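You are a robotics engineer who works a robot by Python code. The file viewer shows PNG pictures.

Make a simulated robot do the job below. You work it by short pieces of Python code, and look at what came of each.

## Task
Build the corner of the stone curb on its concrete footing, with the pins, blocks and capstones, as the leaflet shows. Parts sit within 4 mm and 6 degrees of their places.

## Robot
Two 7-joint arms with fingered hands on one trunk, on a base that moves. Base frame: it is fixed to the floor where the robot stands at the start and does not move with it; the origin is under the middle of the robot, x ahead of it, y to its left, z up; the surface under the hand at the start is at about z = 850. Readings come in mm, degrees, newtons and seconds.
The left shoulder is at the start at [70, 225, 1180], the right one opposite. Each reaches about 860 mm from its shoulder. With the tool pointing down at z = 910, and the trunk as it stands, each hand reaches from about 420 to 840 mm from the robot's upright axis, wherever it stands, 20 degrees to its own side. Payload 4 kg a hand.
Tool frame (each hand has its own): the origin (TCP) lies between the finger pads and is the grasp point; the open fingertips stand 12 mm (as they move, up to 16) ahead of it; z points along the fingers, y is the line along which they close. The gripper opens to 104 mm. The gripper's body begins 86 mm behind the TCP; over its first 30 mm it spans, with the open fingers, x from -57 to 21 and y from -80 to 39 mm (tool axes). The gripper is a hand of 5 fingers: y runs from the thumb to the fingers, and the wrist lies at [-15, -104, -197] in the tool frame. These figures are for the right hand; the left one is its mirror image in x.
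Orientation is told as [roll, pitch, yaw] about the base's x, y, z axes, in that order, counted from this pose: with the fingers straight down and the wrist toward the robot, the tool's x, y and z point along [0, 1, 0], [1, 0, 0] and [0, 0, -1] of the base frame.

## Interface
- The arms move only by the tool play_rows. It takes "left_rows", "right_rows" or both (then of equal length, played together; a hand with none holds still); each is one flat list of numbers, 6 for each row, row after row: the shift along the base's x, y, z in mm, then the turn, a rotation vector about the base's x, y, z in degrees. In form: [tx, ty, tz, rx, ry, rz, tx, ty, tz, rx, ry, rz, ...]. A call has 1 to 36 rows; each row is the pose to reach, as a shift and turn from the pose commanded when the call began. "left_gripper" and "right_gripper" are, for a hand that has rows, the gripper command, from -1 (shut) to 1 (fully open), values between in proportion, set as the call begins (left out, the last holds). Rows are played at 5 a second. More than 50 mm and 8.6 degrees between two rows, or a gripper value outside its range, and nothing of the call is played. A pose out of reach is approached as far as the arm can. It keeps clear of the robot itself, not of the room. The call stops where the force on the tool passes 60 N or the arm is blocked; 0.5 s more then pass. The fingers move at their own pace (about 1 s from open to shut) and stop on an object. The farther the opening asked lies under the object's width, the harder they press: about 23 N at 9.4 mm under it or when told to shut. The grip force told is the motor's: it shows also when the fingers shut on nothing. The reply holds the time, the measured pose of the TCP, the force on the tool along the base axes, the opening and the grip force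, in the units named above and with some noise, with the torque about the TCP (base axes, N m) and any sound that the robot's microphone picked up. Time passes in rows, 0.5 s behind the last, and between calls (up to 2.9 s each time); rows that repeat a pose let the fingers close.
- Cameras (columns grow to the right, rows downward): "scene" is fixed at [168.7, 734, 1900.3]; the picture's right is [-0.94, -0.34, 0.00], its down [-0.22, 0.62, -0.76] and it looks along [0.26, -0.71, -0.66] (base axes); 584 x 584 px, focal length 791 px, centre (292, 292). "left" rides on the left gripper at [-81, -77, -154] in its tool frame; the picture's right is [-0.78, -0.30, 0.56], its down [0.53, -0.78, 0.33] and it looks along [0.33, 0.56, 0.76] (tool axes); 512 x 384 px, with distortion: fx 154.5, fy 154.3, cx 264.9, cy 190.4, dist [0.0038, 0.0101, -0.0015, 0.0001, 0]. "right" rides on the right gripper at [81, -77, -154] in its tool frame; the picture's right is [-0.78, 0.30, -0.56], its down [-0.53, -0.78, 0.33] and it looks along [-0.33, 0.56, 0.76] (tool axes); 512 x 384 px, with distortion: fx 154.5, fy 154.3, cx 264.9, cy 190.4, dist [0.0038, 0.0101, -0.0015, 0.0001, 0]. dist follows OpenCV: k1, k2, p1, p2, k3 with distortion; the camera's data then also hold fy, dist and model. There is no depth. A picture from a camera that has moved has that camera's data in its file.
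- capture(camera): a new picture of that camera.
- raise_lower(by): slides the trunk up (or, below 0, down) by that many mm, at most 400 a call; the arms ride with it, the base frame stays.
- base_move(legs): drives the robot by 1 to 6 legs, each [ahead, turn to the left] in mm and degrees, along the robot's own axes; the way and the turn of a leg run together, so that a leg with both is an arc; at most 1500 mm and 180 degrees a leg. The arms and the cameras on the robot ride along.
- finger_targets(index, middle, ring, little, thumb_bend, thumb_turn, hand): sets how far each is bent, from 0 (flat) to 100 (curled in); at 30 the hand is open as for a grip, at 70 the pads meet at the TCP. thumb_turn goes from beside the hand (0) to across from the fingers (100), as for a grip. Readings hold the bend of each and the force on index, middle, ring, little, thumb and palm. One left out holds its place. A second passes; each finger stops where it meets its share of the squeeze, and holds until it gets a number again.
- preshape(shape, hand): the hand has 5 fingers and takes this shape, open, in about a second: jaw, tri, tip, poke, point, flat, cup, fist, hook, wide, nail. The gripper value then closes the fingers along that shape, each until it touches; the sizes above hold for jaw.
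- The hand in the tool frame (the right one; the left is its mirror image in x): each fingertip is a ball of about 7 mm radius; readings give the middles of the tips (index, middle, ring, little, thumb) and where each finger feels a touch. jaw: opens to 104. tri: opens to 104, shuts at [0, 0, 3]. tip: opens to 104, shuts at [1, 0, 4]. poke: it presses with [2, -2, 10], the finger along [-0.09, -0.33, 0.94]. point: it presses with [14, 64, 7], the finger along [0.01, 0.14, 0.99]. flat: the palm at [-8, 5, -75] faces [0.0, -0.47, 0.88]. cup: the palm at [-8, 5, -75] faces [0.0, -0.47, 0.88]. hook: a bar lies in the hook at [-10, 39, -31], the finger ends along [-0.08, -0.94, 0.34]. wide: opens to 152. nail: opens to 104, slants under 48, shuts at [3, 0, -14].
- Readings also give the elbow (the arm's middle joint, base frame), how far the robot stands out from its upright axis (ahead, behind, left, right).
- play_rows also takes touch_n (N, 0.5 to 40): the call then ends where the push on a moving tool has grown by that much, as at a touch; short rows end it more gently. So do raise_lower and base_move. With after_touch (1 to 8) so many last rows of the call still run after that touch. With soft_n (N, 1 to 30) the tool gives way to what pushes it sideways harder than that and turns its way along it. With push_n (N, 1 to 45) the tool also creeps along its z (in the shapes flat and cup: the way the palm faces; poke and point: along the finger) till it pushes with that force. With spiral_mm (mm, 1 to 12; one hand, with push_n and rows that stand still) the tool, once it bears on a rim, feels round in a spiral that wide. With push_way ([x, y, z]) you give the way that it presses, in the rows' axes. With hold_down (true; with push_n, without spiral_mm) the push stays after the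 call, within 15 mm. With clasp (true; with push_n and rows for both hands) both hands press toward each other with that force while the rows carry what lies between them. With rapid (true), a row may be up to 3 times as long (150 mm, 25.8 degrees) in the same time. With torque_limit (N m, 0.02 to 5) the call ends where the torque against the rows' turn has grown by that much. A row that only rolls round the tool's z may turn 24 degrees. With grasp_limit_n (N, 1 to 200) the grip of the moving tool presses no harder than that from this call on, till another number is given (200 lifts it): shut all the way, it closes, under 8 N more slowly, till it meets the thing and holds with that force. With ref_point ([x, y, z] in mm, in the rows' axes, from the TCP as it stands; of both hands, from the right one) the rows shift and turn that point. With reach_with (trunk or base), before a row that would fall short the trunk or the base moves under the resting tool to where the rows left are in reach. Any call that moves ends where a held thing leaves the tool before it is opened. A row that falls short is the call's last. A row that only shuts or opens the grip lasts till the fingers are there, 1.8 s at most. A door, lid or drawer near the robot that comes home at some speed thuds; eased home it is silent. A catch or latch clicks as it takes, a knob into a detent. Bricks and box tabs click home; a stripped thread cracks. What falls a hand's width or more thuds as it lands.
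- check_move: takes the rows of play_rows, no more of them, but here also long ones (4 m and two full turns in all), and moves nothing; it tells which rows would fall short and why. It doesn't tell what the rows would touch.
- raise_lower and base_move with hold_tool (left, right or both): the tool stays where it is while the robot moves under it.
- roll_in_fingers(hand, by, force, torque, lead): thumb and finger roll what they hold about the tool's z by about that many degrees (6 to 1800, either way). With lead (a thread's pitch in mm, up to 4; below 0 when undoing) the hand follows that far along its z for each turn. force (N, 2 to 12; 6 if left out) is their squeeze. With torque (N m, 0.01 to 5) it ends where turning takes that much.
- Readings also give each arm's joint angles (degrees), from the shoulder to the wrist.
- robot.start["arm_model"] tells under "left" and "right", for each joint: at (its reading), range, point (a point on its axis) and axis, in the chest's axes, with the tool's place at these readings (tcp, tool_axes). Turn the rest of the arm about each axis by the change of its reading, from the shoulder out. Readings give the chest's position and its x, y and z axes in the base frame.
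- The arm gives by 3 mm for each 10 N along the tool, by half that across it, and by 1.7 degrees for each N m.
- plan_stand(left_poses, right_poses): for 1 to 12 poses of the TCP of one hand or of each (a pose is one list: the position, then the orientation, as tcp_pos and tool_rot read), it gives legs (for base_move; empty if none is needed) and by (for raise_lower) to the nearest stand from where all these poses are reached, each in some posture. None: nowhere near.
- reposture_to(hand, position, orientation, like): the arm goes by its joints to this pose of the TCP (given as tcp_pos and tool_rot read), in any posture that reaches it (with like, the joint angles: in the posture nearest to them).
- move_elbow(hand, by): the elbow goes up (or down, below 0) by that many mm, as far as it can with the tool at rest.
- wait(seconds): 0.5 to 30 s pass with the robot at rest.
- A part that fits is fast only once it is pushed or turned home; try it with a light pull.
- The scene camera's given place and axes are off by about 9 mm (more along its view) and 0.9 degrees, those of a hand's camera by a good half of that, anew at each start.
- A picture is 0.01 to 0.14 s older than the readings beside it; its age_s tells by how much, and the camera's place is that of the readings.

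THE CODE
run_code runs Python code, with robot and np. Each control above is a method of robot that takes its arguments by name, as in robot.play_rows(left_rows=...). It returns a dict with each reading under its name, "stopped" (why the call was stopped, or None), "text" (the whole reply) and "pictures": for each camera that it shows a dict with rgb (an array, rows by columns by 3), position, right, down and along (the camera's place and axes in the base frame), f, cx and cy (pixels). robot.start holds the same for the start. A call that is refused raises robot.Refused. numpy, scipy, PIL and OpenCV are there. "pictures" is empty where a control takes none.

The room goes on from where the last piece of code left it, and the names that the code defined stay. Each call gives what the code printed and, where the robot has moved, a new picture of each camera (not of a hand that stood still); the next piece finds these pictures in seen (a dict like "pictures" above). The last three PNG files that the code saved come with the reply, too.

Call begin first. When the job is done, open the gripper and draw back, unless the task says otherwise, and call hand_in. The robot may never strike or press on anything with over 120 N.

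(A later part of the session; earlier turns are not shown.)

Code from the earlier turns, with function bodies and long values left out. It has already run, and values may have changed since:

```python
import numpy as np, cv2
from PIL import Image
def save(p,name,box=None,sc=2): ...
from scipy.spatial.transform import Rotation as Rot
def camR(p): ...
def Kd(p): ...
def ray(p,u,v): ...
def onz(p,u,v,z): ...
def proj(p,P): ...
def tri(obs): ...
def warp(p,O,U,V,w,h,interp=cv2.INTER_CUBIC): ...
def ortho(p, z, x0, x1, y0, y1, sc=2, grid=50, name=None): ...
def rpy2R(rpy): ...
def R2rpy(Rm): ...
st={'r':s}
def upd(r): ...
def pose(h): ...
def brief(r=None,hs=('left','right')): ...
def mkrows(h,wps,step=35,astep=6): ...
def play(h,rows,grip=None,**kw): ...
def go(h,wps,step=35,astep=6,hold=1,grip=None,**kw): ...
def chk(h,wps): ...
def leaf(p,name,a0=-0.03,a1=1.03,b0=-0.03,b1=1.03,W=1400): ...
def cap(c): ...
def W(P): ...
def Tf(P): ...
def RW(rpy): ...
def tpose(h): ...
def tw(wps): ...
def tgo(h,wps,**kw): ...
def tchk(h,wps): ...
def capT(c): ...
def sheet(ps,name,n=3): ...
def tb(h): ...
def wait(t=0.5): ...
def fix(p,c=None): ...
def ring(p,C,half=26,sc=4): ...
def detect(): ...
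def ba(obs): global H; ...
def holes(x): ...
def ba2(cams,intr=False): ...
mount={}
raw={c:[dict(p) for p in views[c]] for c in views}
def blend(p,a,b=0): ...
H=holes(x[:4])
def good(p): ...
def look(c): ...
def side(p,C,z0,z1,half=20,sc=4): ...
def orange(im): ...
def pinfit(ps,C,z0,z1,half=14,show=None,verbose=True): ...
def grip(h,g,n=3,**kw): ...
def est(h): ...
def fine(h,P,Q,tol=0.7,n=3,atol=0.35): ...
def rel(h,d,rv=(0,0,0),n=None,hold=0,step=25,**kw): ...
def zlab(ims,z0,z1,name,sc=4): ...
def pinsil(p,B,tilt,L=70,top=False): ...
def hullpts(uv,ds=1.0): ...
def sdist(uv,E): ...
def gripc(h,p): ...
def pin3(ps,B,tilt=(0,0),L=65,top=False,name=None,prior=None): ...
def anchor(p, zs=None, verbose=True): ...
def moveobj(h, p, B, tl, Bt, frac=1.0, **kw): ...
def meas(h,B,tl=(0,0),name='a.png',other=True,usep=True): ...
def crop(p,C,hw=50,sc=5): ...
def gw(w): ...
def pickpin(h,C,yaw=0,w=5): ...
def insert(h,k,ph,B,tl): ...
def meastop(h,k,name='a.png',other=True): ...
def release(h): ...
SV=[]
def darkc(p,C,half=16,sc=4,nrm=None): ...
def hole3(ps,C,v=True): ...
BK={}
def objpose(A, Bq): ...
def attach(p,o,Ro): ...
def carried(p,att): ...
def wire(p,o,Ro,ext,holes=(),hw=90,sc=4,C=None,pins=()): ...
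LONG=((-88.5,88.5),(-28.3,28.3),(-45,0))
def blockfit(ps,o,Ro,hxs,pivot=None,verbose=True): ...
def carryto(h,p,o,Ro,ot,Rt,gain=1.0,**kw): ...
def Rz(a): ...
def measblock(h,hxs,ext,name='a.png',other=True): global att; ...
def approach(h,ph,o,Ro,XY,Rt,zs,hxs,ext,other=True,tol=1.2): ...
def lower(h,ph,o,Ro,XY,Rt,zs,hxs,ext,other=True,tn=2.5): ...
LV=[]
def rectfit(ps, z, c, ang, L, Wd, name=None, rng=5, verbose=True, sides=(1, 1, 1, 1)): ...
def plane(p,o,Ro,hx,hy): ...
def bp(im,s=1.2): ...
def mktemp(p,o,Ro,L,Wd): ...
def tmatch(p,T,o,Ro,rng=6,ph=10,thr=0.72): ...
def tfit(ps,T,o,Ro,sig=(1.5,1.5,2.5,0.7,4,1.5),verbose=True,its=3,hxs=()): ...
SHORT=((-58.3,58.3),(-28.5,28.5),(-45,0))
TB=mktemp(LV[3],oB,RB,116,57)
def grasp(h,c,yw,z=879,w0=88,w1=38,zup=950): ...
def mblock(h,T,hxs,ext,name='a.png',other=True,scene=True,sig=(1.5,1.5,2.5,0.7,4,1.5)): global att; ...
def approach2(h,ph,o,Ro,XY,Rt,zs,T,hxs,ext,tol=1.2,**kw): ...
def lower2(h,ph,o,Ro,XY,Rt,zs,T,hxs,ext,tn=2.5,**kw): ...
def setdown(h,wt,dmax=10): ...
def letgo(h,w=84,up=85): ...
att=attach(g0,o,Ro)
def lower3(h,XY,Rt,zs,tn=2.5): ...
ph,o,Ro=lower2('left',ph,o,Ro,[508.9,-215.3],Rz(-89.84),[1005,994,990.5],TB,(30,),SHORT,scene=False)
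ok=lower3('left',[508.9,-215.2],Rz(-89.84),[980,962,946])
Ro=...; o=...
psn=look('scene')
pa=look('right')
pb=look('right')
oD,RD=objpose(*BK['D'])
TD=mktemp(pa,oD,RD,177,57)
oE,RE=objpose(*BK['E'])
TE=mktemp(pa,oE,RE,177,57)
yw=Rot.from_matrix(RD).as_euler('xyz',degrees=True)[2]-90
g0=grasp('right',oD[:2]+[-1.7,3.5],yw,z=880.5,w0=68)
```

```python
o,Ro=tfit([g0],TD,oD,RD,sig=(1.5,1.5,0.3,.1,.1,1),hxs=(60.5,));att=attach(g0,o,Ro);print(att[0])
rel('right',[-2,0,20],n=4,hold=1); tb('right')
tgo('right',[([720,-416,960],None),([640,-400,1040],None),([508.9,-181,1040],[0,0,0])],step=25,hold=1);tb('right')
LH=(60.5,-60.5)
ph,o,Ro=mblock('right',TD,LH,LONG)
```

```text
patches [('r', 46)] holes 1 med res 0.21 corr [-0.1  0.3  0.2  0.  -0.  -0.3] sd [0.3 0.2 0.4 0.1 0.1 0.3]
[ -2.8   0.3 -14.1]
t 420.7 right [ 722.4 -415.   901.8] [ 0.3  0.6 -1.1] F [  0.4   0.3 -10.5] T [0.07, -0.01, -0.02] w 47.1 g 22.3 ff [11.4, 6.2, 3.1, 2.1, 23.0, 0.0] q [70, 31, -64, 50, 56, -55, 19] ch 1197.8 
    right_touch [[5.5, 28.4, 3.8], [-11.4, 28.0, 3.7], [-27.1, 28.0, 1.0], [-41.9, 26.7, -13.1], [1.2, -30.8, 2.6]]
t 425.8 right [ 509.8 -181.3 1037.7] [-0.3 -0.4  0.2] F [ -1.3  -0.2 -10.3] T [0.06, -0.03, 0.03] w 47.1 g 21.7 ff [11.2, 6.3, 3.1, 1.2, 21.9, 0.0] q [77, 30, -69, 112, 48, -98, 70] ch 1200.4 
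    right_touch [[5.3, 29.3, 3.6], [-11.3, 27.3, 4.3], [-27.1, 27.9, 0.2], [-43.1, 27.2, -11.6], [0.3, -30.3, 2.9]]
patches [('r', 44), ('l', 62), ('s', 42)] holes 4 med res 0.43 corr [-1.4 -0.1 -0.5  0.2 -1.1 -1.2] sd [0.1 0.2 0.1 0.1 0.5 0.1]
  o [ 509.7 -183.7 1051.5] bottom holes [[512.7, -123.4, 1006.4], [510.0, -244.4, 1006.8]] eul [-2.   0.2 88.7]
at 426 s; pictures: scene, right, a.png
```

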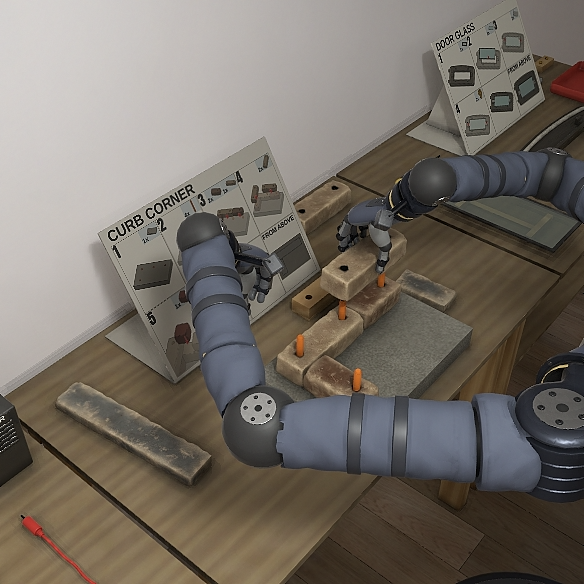

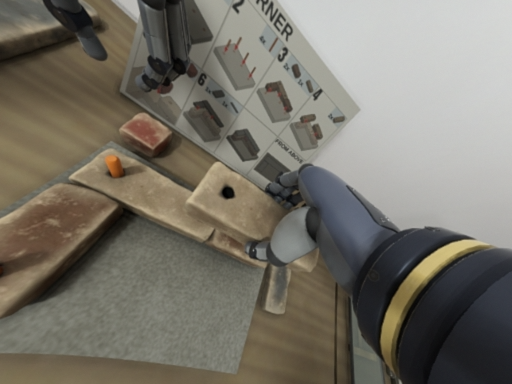

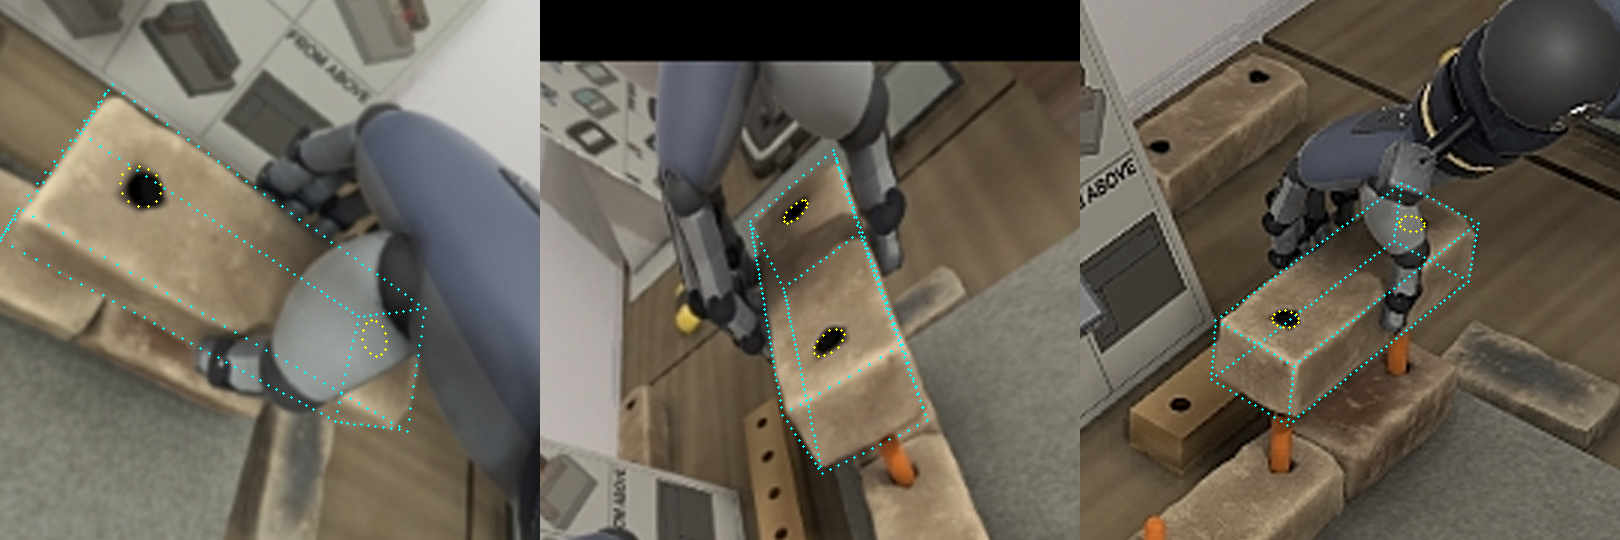

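```python
Ro=Ro@Rot.from_euler('x',0.6,degrees=True).as_matrix();att=attach(ph,o,Ro)
SG=(1.5,1.5,2.5,0.15,4,1.5)
ph,o,Ro,e=approach2('right',ph,o,Ro,[509.0,-184.1],Rz(90.0),[1041,1034,1029.5],TD,LH,LONG,sig=SG,tol=1.3)
if e<1.6:
    rel('right',[0,0,-10],n=6,touch_n=1.5); tb('right')
    ph,o,Ro=mblock('right',TD,LH,LONG,sig=SG)
```

```text
patches [('r', 45), ('l', 61), ('s', 41)] holes 4 med res 0.34 corr [-0.   0.1  0.5  0.  -0.   0.2] sd [0.1 0.2 0.1 0.1 0.2 0.1]
  o [ 508.7 -183.8 1041.9] bottom holes [[508.8, -123.4, 996.9], [508.4, -244.4, 996.9]] eul [ 0.1  0.  89.8]
patches [('r', 45), ('l', 60), ('s', 39)] holes 4 med res 0.38 corr [-0.4  0.3  0.9  0.2 -0.   0.2] sd [0.1 0.2 0.1 0.1 0.2 0.1]
  o [ 509.1 -183.1 1034.7] bottom holes [[509.0, -122.5, 989.9], [509.1, -243.5, 989.6]] eul [ 0.1 -0.1 90. ]
patches [('r', 44), ('l', 68), ('s', 42)] holes 4 med res 0.43 corr [ 0.2 -0.2 -1.2  0.  -0.   0.6] sd [0.1 0.2 0.1 0.1 0.1 0.1]
  o [ 508.9 -185.2 1029.7] bottom holes [[508.1, -124.5, 984.8], [509.5, -245.5, 984.5]] eul [ 0.1 -0.2 90.7]
err 1.31
patches [('r', 45), ('l', 66), ('s', 41)] holes 4 med res 0.39 corr [ 0.   0.3  1.2  0.2 -0.1  0.1] sd [0.1 0.2 0.1 0.1 0.2 0.1]
  o [ 509.2 -183.6 1030.4] bottom holes [[508.3, -122.9, 985.6], [510.0, -243.9, 985.2]] eul [ 0.  -0.2 90.8]
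err 1.25
t 430.0 right [ 508.4 -182.3 1006.9] [-0.2  1.2  1.2] F [ 0.1 -0.2 -9.9] T [0.02, 0.02, -0.04] w 46.9 g 22.3 ff [11.3, 6.6, 2.6, 1.3, 21.9, 0.0] q [74, 31, -70, 112, 46, -94, 69] ch 1200.4 
    right_touch [[5.8, 29.4, 3.7], [-10.9, 28.8, 3.9], [-26.8, 28.2, 0.5], [-42.2, 27.8, -12.2], [0.4, -30.2, 3.7]]
patches [('r', 47), ('l', 67), ('s', 43)] holes 4 med res 0.4 corr [ 0.3 -0.2 -1.4 -0.2 -0.  -0.3] sd [0.1 0.2 0.1 0.1 0.2 0.1]
  o [ 508.3 -184.9 1020.7] bottom holes [[507.8, -124.4, 975.7], [508.8, -245.4, 975.7]] eul [-0.  -0.  90.5]
at 430 s; pictures: scene, right, a.png
```

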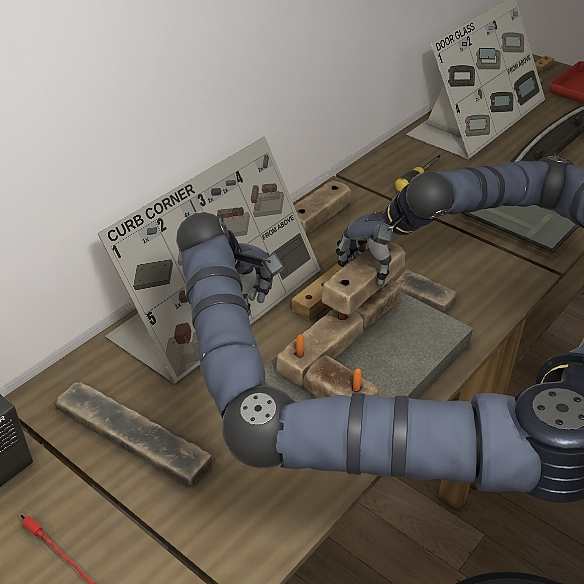

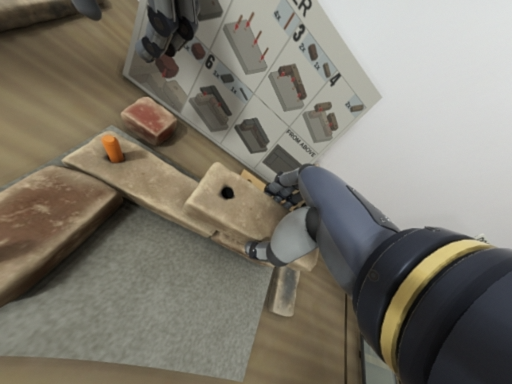

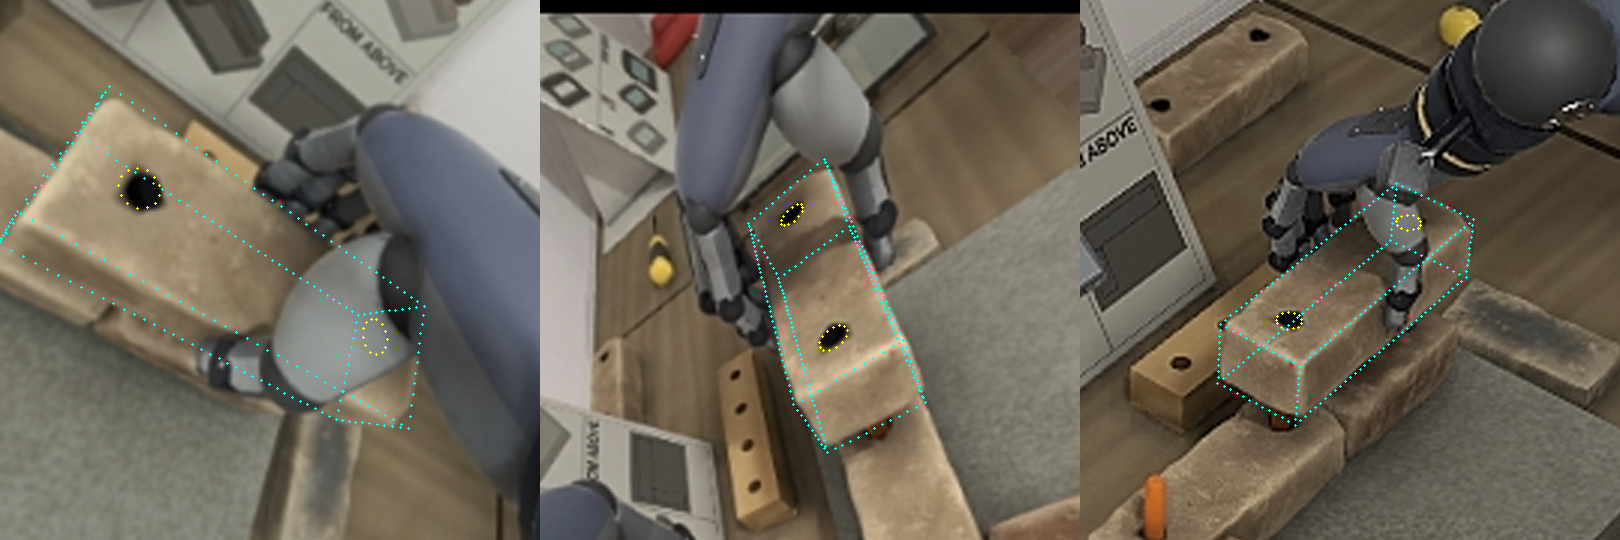

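```python
ph,o,Ro=lower2('right',ph,o,Ro,[508.9,-184.4],Rz(90.15),[1010,999,991],TD,LH,LONG,sig=SG)
if o[2]<994 and setdown('right',10.2):
    letgo('right',up=60)
    tgo('right',[([560,-290,1060],[0,0,0])],hold=2)
    pr=look('right');pl=look('left');psn=look('scene')
    ims=[ortho(p,985,460,560,-300,60,sc=3,grid=20) for p in(pl,pr,psn)];Image.fromarray(np.vstack(ims)).save('b.png')
    o,Ro=tfit([pl,pr,psn],TD,[508.9,-184.4,984.5],Rz(90.15),sig=(3,3,1,.1,.3,3));print(o,Rot.from_matrix(Ro).as_euler('xyz',degrees=True))
```

```text
t 431.0 right [ 510.4 -182.1  994.5] [-0.6  1.   0.7] F [ -1.1   0.  -10.2] T [0.03, 0.01, 0.03] w 47.1 g 22.0 ff [11.8, 6.2, 2.1, 0.7, 20.9, 0.1] q [73, 31, -71, 111, 45, -94, 70] ch 1200.4 
    right_touch [[6.2, 28.6, 4.1], [-10.8, 27.9, 3.9], [-27.8, 27.9, 0.1], [-42.2, 27.0, -12.1], [-0.2, -30.2, 3.1]]
patches [('r', 45), ('l', 64), ('s', 41)] holes 4 med res 0.45 corr [ 0.1  0.4  0.8 -0.1 -0.1 -0.8] sd [0.1 0.2 0.2 0.1 0.2 0.1]
  o [ 509.8 -184.3 1009.1] bottom holes [[510.9, -124.2, 963.5], [509.1, -245.2, 964.6]] eul [-0.3  0.5 89.1]
t 432.1 right [ 510.2 -182.1  986.2] [0.3 1.2 1.7] F [-0.5 -0.4 -9.7] T [0.02, -0.02, 0.0] w 47.1 g 22.7 ff [11.9, 6.2, 2.1, 0.9, 20.9, 0.0] q [72, 31, -71, 111, 44, -92, 69] ch 1200.4 
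    right_touch [[5.6, 29.9, 3.5], [-10.9, 28.1, 3.7], [-27.0, 28.1, 0.1], [-41.8, 27.5, -12.3], [-0.3, -30.0, 3.3]]
patches [('r', 46), ('l', 65), ('s', 43)] holes 4 med res 0.38 corr [-0.1  0.2 -0.7  0.1 -0.  -0.2] sd [0.1 0.2 0.2 0.1 0.1 0.1]
  o [ 509.6 -183.5 1000.2] bottom holes [[509.8, -122.6, 955.7], [509.6, -243.6, 954.6]] eul [-0.1 -0.5 89.9]
t 433.1 right [ 509.6 -184.4  976.1] [-0.2  1.3  1.8] F [ 0.3 -0.3 -9.5] T [0.04, -0.03, 0.03] w 47.1 g 22.3 ff [11.9, 6.1, 2.5, 0.8, 21.1, 0.0] q [71, 32, -72, 111, 43, -92, 69] ch 1200.4 
    right_touch [[5.0, 28.9, 3.7], [-11.1, 28.4, 4.4], [-28.7, 28.3, 0.1], [-42.1, 27.5, -12.2], [-0.3, -29.5, 3.2]]
patches [('r', 46), ('l', 62), ('s', 44)] holes 4 med res 0.41 corr [-0.6 -0.6  0.6  0.5 -0.  -0.2] sd [0.1 0.1 0.1 0.1 0.2 0.1]
  o [ 508.7 -186.1  990.5] bottom holes [[508.9, -125.2, 946.1], [508.5, -246.2, 944.9]] eul [-0.  -0.5 89.8]
STOPPED stopped in row 9 (right hand): the force on the tool changed by as much as was asked; the commanded pose now lies on the row's line, as far along as the tool got
t 435.9 right [ 509.  -183.3  971.3] [-0.3  1.1  1.7] F ('m', [-1.2, 0.2, -7.3]) T [0.04, -0.04, -0.01] w 46.8 g 22.4 ff [11.0, 6.1, 2.3, 2.1, 22.5, 0.1] q [71, 32, -73, 112, 43, -91, 70] ch 1197.8 
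    right_touch [[5.1, 29.5, 4.0], [-10.6, 28.3, 4.5], [-26.5, 26.7, -0.1], [-42.0, 27.2, -12.1], [-0.2, -30.3, 3.4]]
t 436.8 right [ 509.1 -183.3  971.2] [-0.4  1.   1.7] F ('m', [-0.2, 1.3, -5.9]) T [0.03, -0.04, -0.02] w 46.8 g 22.2 ff [11.3, 6.3, 2.5, 1.8, 22.2, 0.0] q [71, 32, -73, 112, 43, -91, 70] ch 1197.8 
    right_touch [[4.8, 29.3, 3.8], [-11.2, 28.7, 3.9], [-26.9, 28.3, -0.1], [-41.5, 27.1, -11.9], [0.3, -30.3, 3.2]]
t 437.7 right [ 509. -183.  971.] [-0.4  1.   1.6] F ('m', [-0.1, -0.3, -2.7]) T [-0.0, -0.02, -0.09] w 46.8 g 22.0 ff [11.4, 6.5, 2.7, 2.0, 22.3, 0.0] q [71, 32, -73, 111, 43, -91, 70] ch 1197.8 
    right_touch [[5.2, 29.5, 4.5], [-11.4, 28.3, 3.7], [-26.8, 27.9, 0.9], [-42.1, 26.3, -11.2], [0.3, -29.8, 3.2]]
t 438.6 right [ 508.8 -183.2  970.1] [-0.4  0.9  1.6] F ('m', [-0.8, -0.3, 2.7]) T [-0.02, -0.04, -0.04] w 47.2 g 21.9 ff [11.1, 6.4, 2.6, 1.8, 22.6, 0.0] q [71, 32, -73, 111, 43, -91, 70] ch 1197.0 
    right_touch [[5.0, 28.5, 3.7], [-11.3, 27.9, 4.1], [-26.9, 27.6, 0.0], [-42.3, 27.1, -11.8], [-0.2, -29.1, 3.0]]
t 445.5 right [ 506.8 -182.5 1027.5] [-0.3  1.   1.7] F [-0.1 -0.   0. ] T [0.01, 0.0, 0.01] w 83.7 g 0.1 ff [0.0, 0.0, 0.0, 0.0, 0.1, 0.0] q [76, 30, -68, 111, 49, -96, 68] ch 1196.7 
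patches [('l', 80), ('r', 84), ('s', 78)] holes 0 med res 0.47 corr [-0.5 -1.3 -0.  -0.4 -0.   0.2] sd [0.1 0.1 0.1 0.1 0.1 0.1]
[ 508.4 -185.7  984.5] [-0.   0.4 90.3]
at 447 s; pictures: scene, right, a.png, b.png
```

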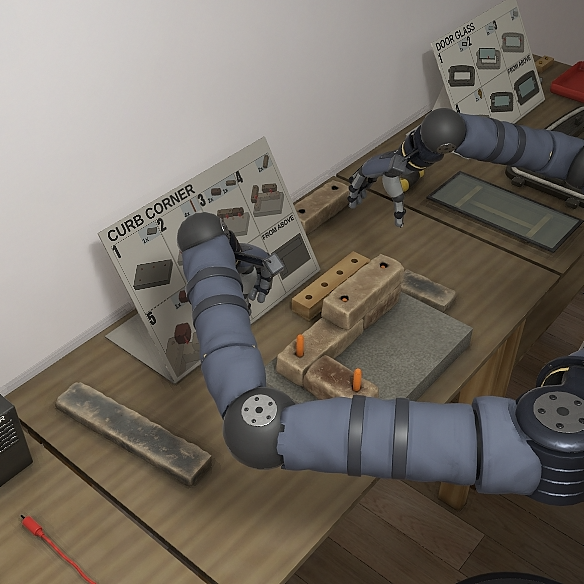

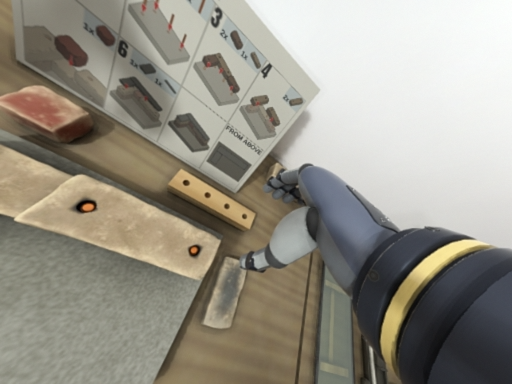

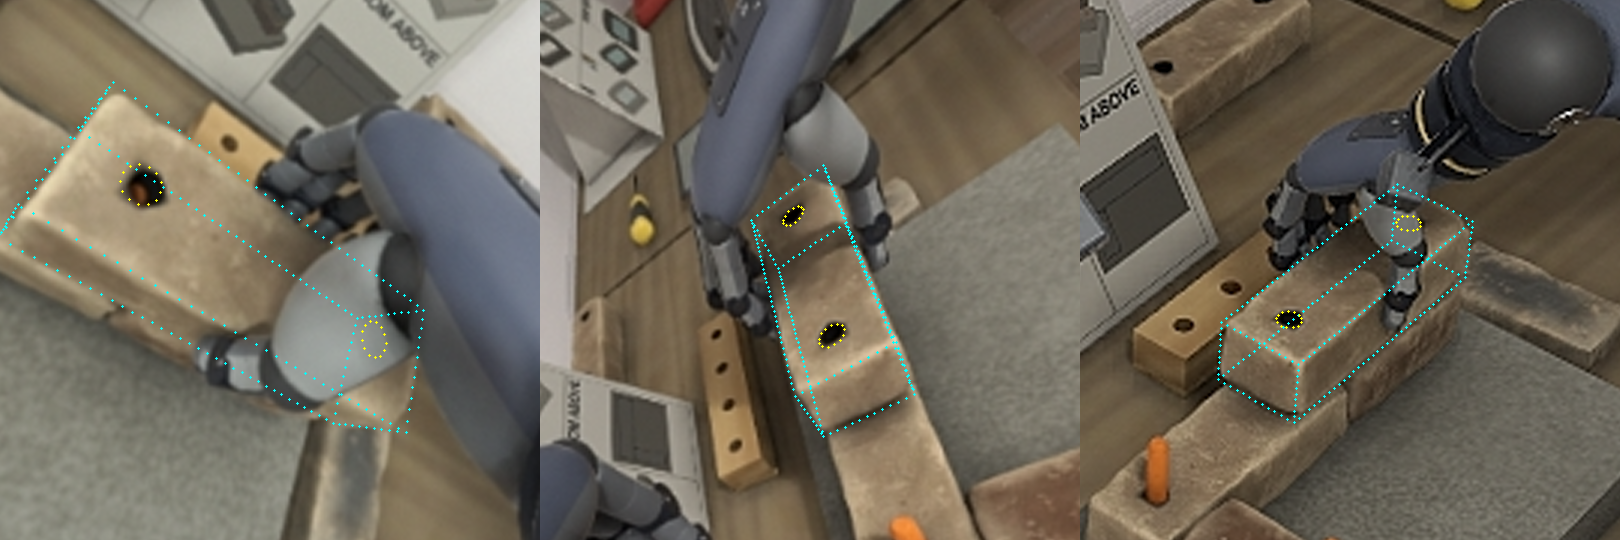

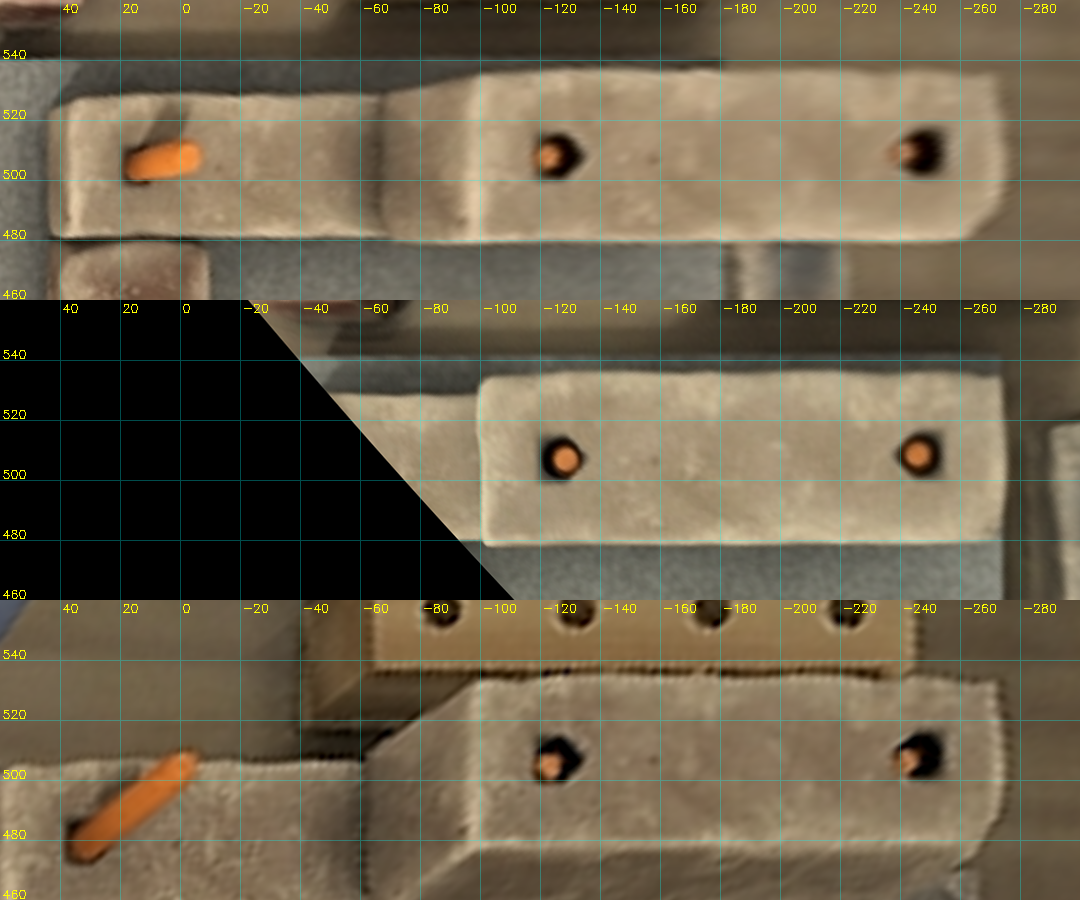

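```python
tgo('left',[([470,220,1060],[0,0,-50])])
tgo('right',[([560,-440,1040],[0,0,0])],grip=gw(68))
upd(robot.base_move(legs=[[110,0]],touch_n=15));print(st['r']['stopped'],Tf(st['r']['chest position']));tb('left');tb('right')
tgo('right',[([790,-500,990],[0,0,0])],hold=2);pa=look('right');tb('right')
o,Ro=tfit([pa,look('scene')],TE,oE,RE,sig=(3,3,0.3,.1,.1,2),hxs=LH);print(o,Rot.from_matrix(Ro).as_euler('xyz',degrees=True));oE,RE=o,Ro
ortho(pa,850,760,930,-560,-300,sc=3,grid=20,name='a.png')
tchk('right',[([814,-441,950],[0,0,1]),([814,-441,880],[0,0,1]),([800,-441,960],[0,0,1]),([640,-400,1070],[0,0,0]),([448,-100,1070],[0,0,70]),([445,-4,1070],[0,0,90]),([445,-4,970],[0,0,90])]);
```

```text
None [  75.8 -105.4 1201.5]
t 453.7 left [ 577.7  222.1 1057.8] [ -0.2   0.  -50.3] F [ 0.2 -0.6  0.1] T [-0.04, 0.01, 0.01] w 24.2 g 0.0 ff [0.1, 0.1, 0.0, 0.0, 0.0, 0.1] q [79, 76, -68, 104, 105, -68, -24] ch 1201.5 
t 453.7 right [ 667.1 -443.1 1037.9] [ 0.3  0.  -0.4] F [-1.  -0.8  0.2] T [0.02, 0.02, -0.01] w 68.2 g 0.1 ff [0.0, 0.0, 0.1, 0.0, 0.0, 0.0] q [71, 62, -60, 101, 63, -75, 36] ch 1201.5 
t 455.6 right [ 789.8 -499.3  991.2] [-0.2  0.  -0.2] F ('m', [0.6, -0.1, 0.0]) T [-0.02, -0.01, 0.0] w 68.3 g 0.0 ff [0.0, 0.0, 0.0, 0.1, 0.0, 0.0] q [73, 45, -60, 61, 63, -64, 12] ch 1201.5 
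patches [('r', 95), ('s', 89)] holes 4 med res 0.32 corr [ 0.4  0.3 -0.4 -0.  -0.7 -0. ] sd [0.1 0.1 0.1 0.1 0.4 0.1]
[ 815.7 -444.1  894.1] [-0.7  0.  91. ]
every row is in reach
right fingertips at the last pose, as now bent (base frame): [[425.0, -115.0, 966.0], [441.0, -120.0, 966.0], [457.0, -126.0, 970.0], [472.0, -130.0, 983.0], [403.0, -195.0, 967.0]]
at 456 s; pictures: scene, right, left, a.png
```

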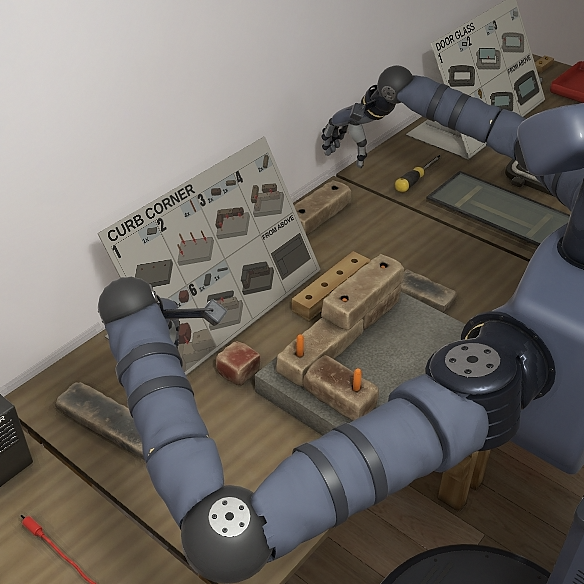

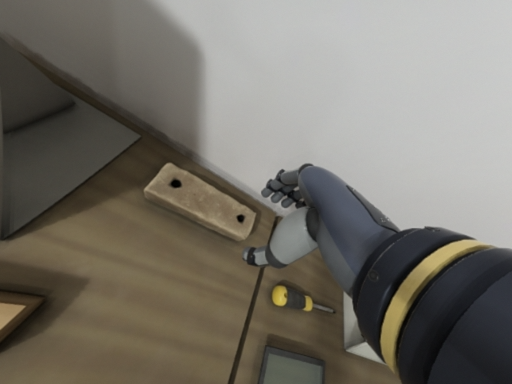

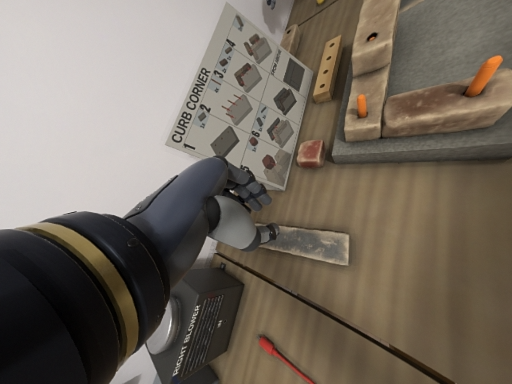

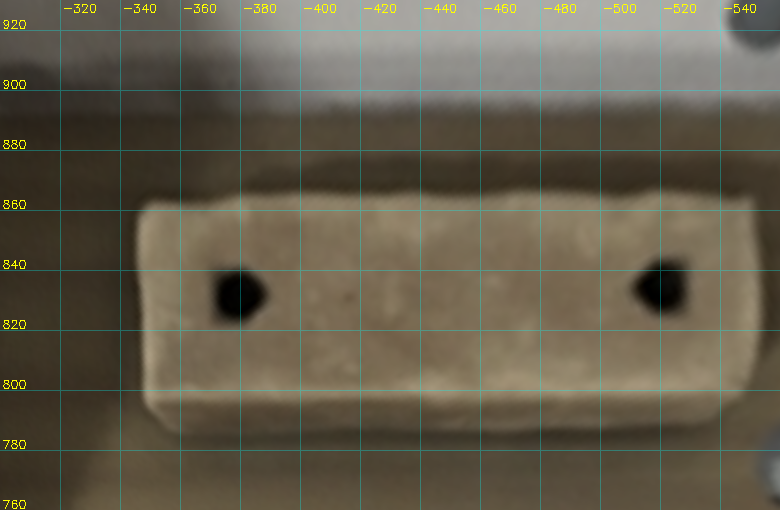

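```python
RE=Rz(91.0);oE[2]=894.5
g0=grasp('right',oE[:2]+[-1.0,3.5],1.0,z=879,w0=70)
o,Ro=tfit([g0],TE,oE,RE,sig=(1.5,1.5,0.3,.1,.1,1),hxs=(60.5,));att=attach(g0,o,Ro);print(att[0])
rel('right',[-2,0,20],n=4,hold=1); tb('right')
tgo('right',[([790,-441,960],None),([660,-420,1070],None)],step=25,hold=0);tb('right')
upd(robot.base_move(legs=[[-105,0]]));print(st['r']['stopped'],Tf(st['r']['chest position']));tb('right')
```

```text
t 460.6 right [ 814.7 -439.9  878.9] [0.  0.  1.1] F [ 0.8 -0.9  0.3] T [0.05, -0.0, 0.0] w 69.1 g 0.1 ff [0.1, 0.0, 0.1, 0.1, 0.0, 0.0] q [66, 35, -63, 51, 58, -51, 14] ch 1201.2 
fine right 0 err [-0.3, -1.0, 0.6] [0.0, 0.0, -0.1]
t 462.9 right [ 814.6 -439.9  879. ] [0.1 0.1 1.4] F ('m', [1.5, -0.5, 0.3]) T [-0.01, 0.09, 0.09] w 49.0 g 23.6 ff [11.6, 6.7, 2.9, 2.3, 21.9, 0.0] q [66, 35, -63, 51, 59, -52, 14] ch 1200.4 
    right_touch [[6.3, 29.0, 4.1], [-10.6, 28.7, 4.4], [-27.1, 28.6, 0.0], [-41.6, 28.4, -11.1], [-0.5, -30.0, 3.2]]
patches [('r', 46)] holes 1 med res 0.27 corr [-1.   1.   1.8  0.  -0.  -0.6] sd [0.5 0.2 0.7 0.1 0.1 0.3]
[ -3.7  -1.1 -17.9]
t 464.9 right [ 811.8 -438.7  898.4] [0.2 0.1 1.3] F [ -0.4  -0.5 -10.8] T [0.03, -0.02, 0.02] w 47.7 g 22.8 ff [11.7, 6.2, 2.3, 2.4, 22.8, 0.1] q [67, 36, -63, 55, 58, -54, 16] ch 1201.4 
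    right_touch [[6.6, 28.9, 3.4], [-11.4, 29.2, 4.1], [-26.4, 27.9, 0.3], [-42.9, 26.8, -11.8], [0.6, -29.7, 2.7]]
t 468.0 right [ 660.3 -421.9 1067.8] [0.2 0.1 1.3] F [ 0.3  0.1 -9.9] T [0.04, -0.01, 0.02] w 47.1 g 21.9 ff [10.8, 6.0, 2.6, 2.8, 22.3, 0.1] q [74, 60, -58, 103, 64, -80, 37] ch 1201.8 
    right_touch [[6.2, 28.2, 4.4], [-10.6, 28.1, 3.9], [-28.1, 27.5, -0.2], [-43.4, 27.1, -11.8], [-1.3, -29.8, 3.1]]
None [ -26.2 -104.8 1201.4]
t 469.8 right [ 556.3 -421.1 1066.9] [0.2 0.2 1.2] F [  0.6  -0.2 -10.3] T [0.08, 0.02, 0.02] w 46.7 g 21.7 ff [11.6, 6.0, 2.6, 1.3, 21.3, 0.0] q [74, 60, -58, 103, 64, -80, 37] ch 1201.4 
    right_touch [[6.1, 28.3, 3.8], [-10.2, 28.4, 4.2], [-27.6, 28.0, 2.0], [-41.7, 27.2, -12.2], [-0.4, -30.7, 2.5]]
at 470 s; pictures: scene, right, left
```

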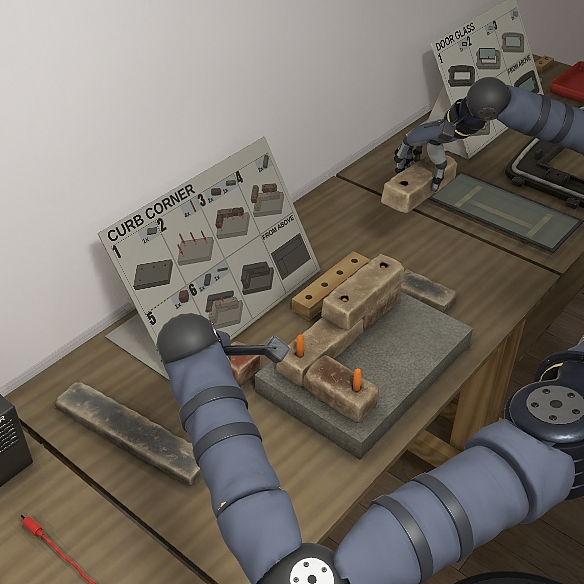

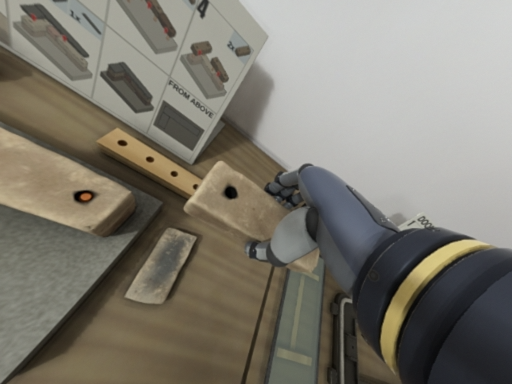

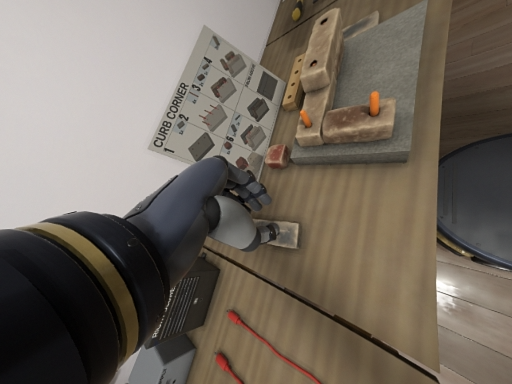

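```python
tgo('left',[([560,170,1040],[0,0,-70]),([630,135,1030],[0,0,-90])],hold=2);tb('left')
pl=look('left');psn=look('scene')
tgo('right',[([470,-250,1070],[0,0,45])],step=25,hold=1);pr=look('right')
PT={}
for k in(0,3): PT[k],tl=pin3([pr,pl,psn],H[k]+[0,0,86],[0,0],top=True,L=35)
tgo('right',[([448,-100,1070],[0,0,80]),([445,-5,1060],[0,0,90]),([445,-5,1040],[0,0,90])],step=25,hold=1);tb('right')
ph,o,Ro=mblock('right',TE,LH,LONG,sig=(1.5,1.5,2.5,0.4,4,1.5))
```

```text
t 472.5 left [ 626.8  136.1 1030.4] [  0.2   0.  -90. ] F ('m', [-0.1, -0.0, 0.0]) T [-0.0, -0.02, 0.03] w 24.2 g 0.1 ff [0.0, 0.1, 0.1, 0.0, 0.0, 0.0] q [85, 31, -68, 42, 109, -92, -77] ch 1204.6 
    right_touch [[5.8, 28.8, 4.3], [-10.9, 28.5, 3.7], [-28.0, 28.7, 1.6], [-43.4, 26.9, -12.4], [0.4, -29.9, 3.1]]
pin end [508.5, -5.3, 980.4] tilt [0.1, -0.0] n [29, 35, 36] rms px 0.24
pin end [388.0, -4.5, 980.8] tilt [1.3, 3.2] n [40, 51, 18] rms px 0.23
t 479.0 right [ 443.6   -1.9 1042.3] [-0.1 -0.4 89.8] F [ 0.9  0.4 -9.4] T [0.01, 0.05, -0.01] w 47.1 g 21.5 ff [11.6, 5.2, 2.7, 1.2, 21.0, 0.1] q [77, 12, -66, 92, 86, -75, -16] ch 1200.5 
    right_touch [[7.0, 29.3, 3.8], [-11.4, 27.9, 4.1], [-26.6, 26.6, 0.0], [-41.8, 26.2, -12.0], [0.7, -29.8, 2.9]]
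patches [('r', 44), ('l', 15), ('s', 35)] holes 4 med res 0.43 corr [ 0.5 -0.2 -3.1  1.7  1.8 -1.8] sd [0.1 0.2 0.2 0.6 0.2 0.3]
  o [ 448.3   -3.4 1057. ] bottom holes [[386.7, 1.4, 1013.9], [507.5, -4.7, 1010.2]] eul [ -2.1  -1.7 177.1]
at 479 s; pictures: scene, right, left, a.png
```

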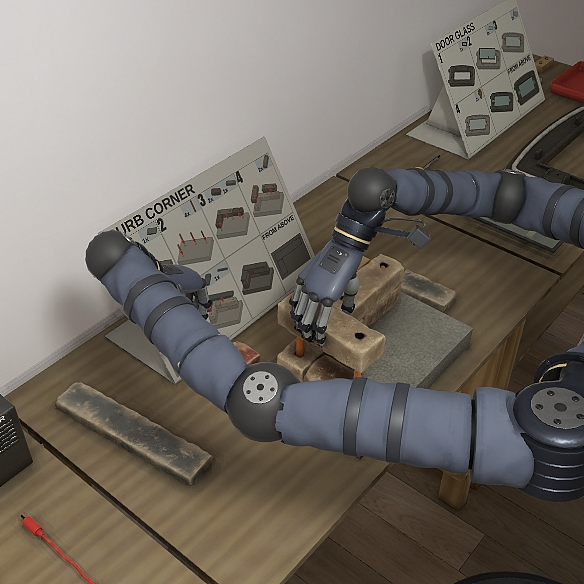

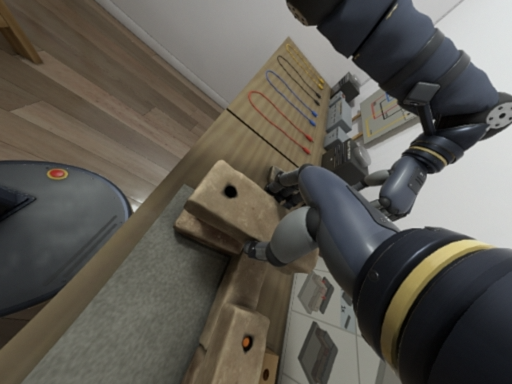

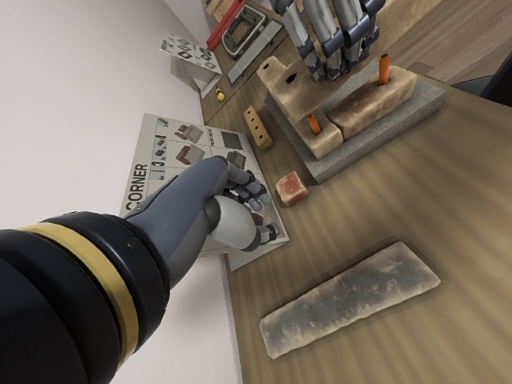

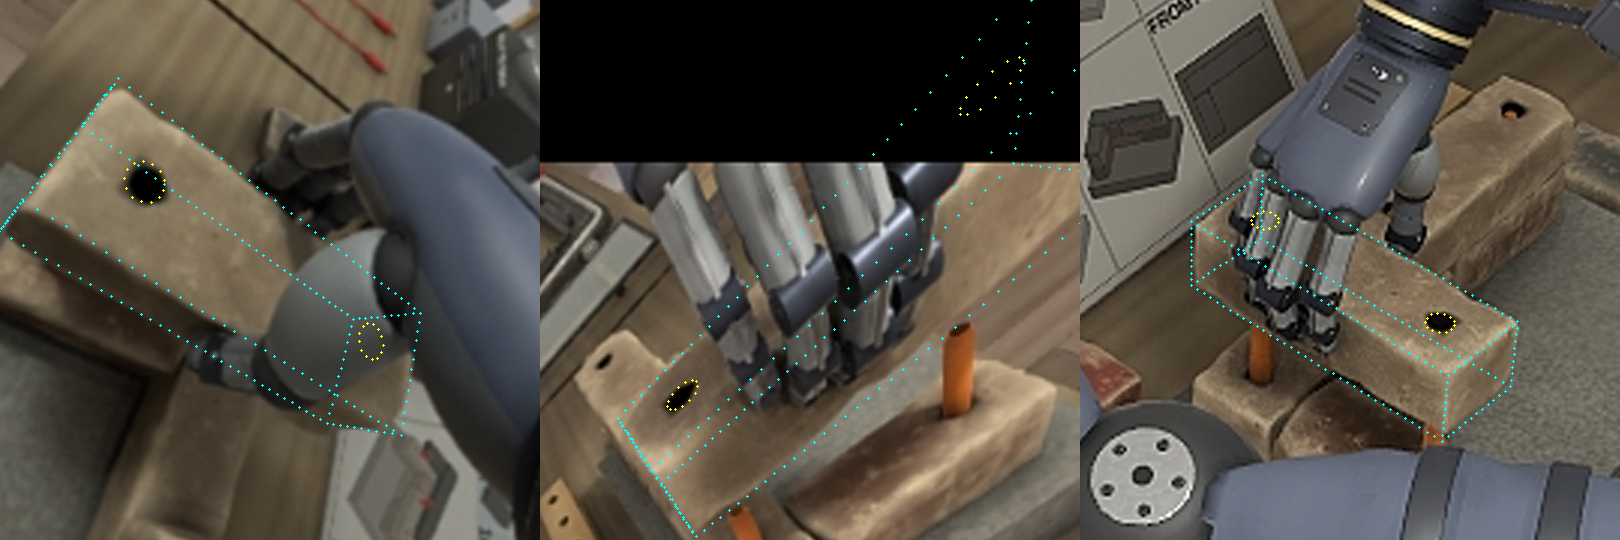

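```python
tgo('left',[([590,115,1075],[0,0,-115])],hold=2);tb('left')
att=attach(g0,*tfit([g0],TE,oE,RE,sig=(1.5,1.5,0.3,.1,.1,1),hxs=(60.5,),verbose=False))
ph,o,Ro=mblock('right',TE,LH,LONG,sig=(1.5,1.5,2.5,0.3,4,2))
ps=[ph,look('left'),look('scene')]
for p in ps:
    for hx in LH:
        d=darkc(p,o+Ro[:,0]*hx,half=20)
        if d: print(p['cam'],hx,np.round(d[0]-proj(p,o+Ro[:,0]*hx),1),round(d[2],1))
```

```text
t 481.6 left [ 587.7  114.4 1076.5] [   0.    -0.2 -115. ] F ('m', [-0.0, -0.1, 0.2]) T [-0.0, 0.01, -0.01] w 24.2 g 0.1 ff [0.0, 0.0, 0.0, 0.1, 0.0, 0.0] q [89, 27, -67, 42, 110, -109, -91] ch 1200.5 
    right_touch [[7.2, 29.1, 4.0], [-9.2, 27.9, 3.6], [-26.4, 26.7, 0.7], [-42.8, 26.5, -11.3], [0.0, -30.0, 2.5]]
patches [('r', 43), ('l', 0), ('s', 35)] holes 2 med res 0.48 corr [ 0.6 -0.  -3.1  0.8  2.5 -0.6] sd [0.2 0.3 0.3 0.8 0.4 0.3]
  o [ 448.2   -3.  1057. ] bottom holes [[385.9, -0.2, 1014.7], [506.7, -3.8, 1009.4]] eul [ -1.2  -2.5 178.3]
right 60.5 [0.8 1.1] 13.4
scene 60.5 [ 0.  -0.3] 13.4
at 482 s; pictures: scene, left, a.png
```

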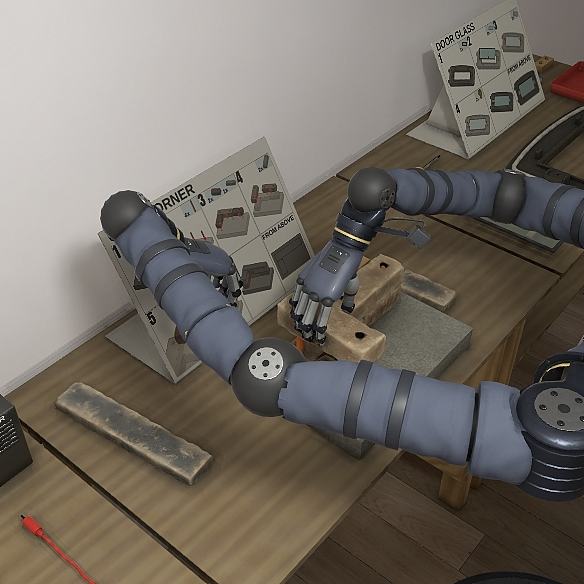

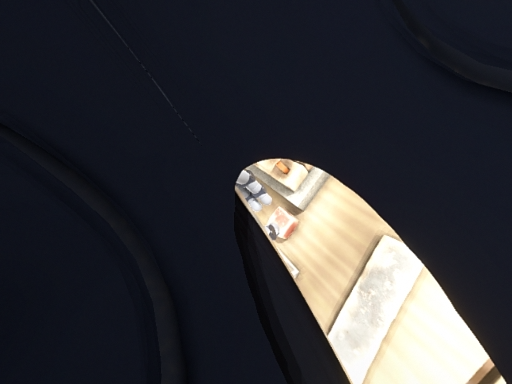

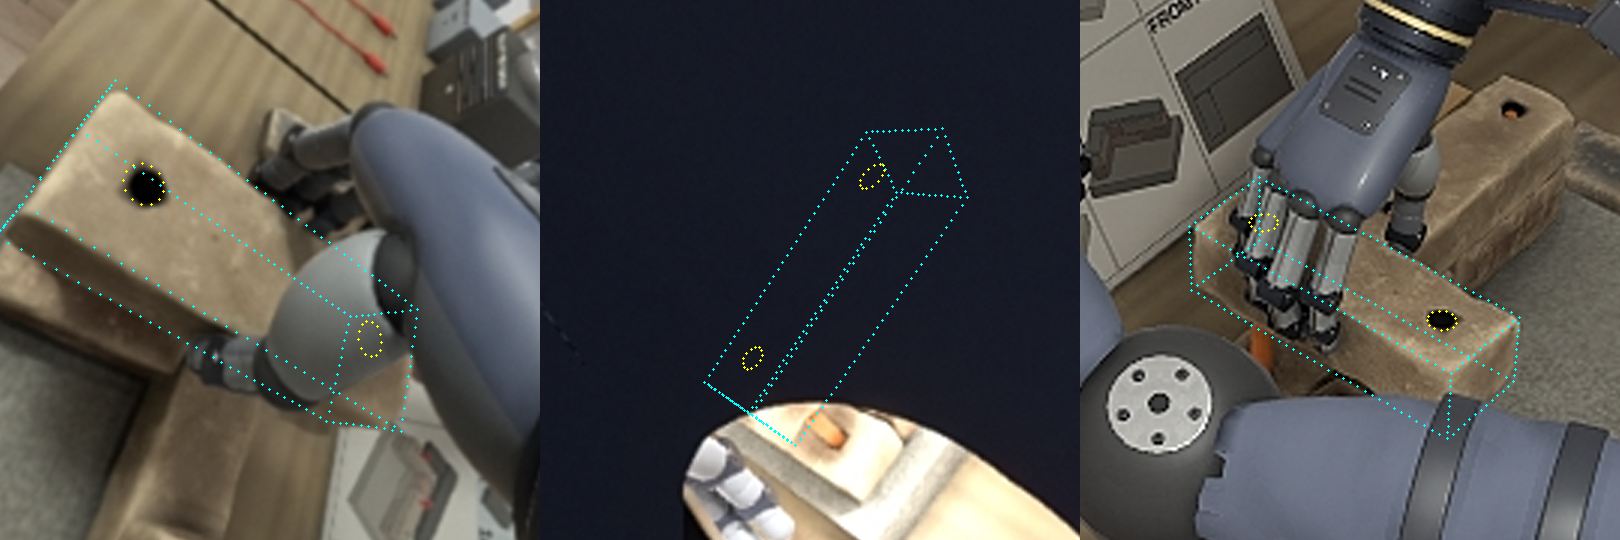

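```python
def simcam(h,P,Q):
    Rm=rpy2R(Q);p=dict(raw[h][0]);p['position']=np.array(P,float)+Rm@mount[h][0];p['right'],p['down'],p['along']=mount[h][1]@Rm.T;return p
for P,Q in[([626,136,1030],[0,0,-90]),([620,140,1080],[0,0,-90]),([630,110,1080],[0,-15,-90]),([620,120,1090],[-15,-10,-90]),([620,120,1090],[15,-10,-90]),([600,150,1070],[0,-10,-95])]:
    p=simcam('left',P,Q);print(P,Q,p['position'],proj(p,np.array([[388,-4,1035],[508,-4,1035]])).tolist())
```

```text
[626, 136, 1030] [0, 0, -90] [ 545.  213. 1184.] [[389.9830965549098, 9.831114502159295], [298.214091885399, 93.22218795997885]]
[620, 140, 1080] [0, 0, -90] [ 539.  217. 1234.] [[379.6789365059312, 58.96849938263429], [305.739937487868, 118.80251210899371]]
[630, 110, 1080] [0, -15, -90] [ 549.   224.2 1208.8] [[410.75542443814345, 82.89646262983429], [329.11821977129784, 140.49499043783504]]
[620, 120, 1090] [-15, -10, -90] [ 581.6  225.3 1243.8] [[375.00570080256114, 125.4599418456756], [312.9544528844896, 156.09748833891885]]
[620, 120, 1090] [15, -10, -90] [ 501.9  218.  1202.5] [[412.77330822402735, 28.432734478483553], [323.31179544028623, 121.88785968017433]]
[600, 150, 1070] [0, -10, -95] [ 528.2  259.2 1208.3] [[349.47875013890246, 84.75068671937822], [291.5059752224679, 135.05980462069647]]
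at 482 s; pictures: none, as the robot has not moved
```

```python
tgo('left',[([622,115,1078],[0,-15,-88])],hold=2);tb('left')
ph,o,Ro=mblock('right',TE,LH,LONG,sig=(1.5,1.5,2.5,0.3,4,2))
ps=[ph,look('left'),look('scene')]
for p in ps:
    for hx in LH:
        d=darkc(p,o+Ro[:,0]*hx,half=20)
        if d: print(p['cam'],hx,np.round(d[0]-proj(p,o+Ro[:,0]*hx),1),round(d[2],1))
```

```text
t 483.4 left [ 622.   116.  1076.2] [ -0.3 -15.1 -87.7] F ('m', [0.3, 0.2, 0.3]) T [-0.01, -0.0, 0.01] w 24.2 g 0.3 ff [0.0, 0.1, 0.0, 0.0, 0.1, 0.0] q [82, 33, -60, 44, 118, -91, -74] ch 1209.1 
    right_touch [[7.4, 29.9, 4.5], [-10.2, 27.9, 4.2], [-27.3, 26.8, 0.4], [-42.6, 26.8, -12.2], [-0.2, -30.5, 3.5]]
patches [('r', 43), ('l', 27), ('s', 35)] holes 5 med res 0.52 corr [ 0.1 -0.3  0.4  0.8 -0.6 -0.3] sd [0.1 0.2 0.2 0.6 0.2 0.3]
  o [ 448.9   -3.6 1057.1] bottom holes [[387.0, 0.3, 1014.2], [507.8, -4.0, 1010.1]] eul [ -2.1  -1.9 178. ]
right 60.5 [0.8 1. ] 13.4
left 60.5 [-2.3  0.9] 13.0
left -60.5 [-0.9  0.6] 12.5
scene 60.5 [ 0.2 -0.3] 13.1
scene -60.5 [-6.8  1.4] 10.3
at 483 s; pictures: scene, left, a.png
```

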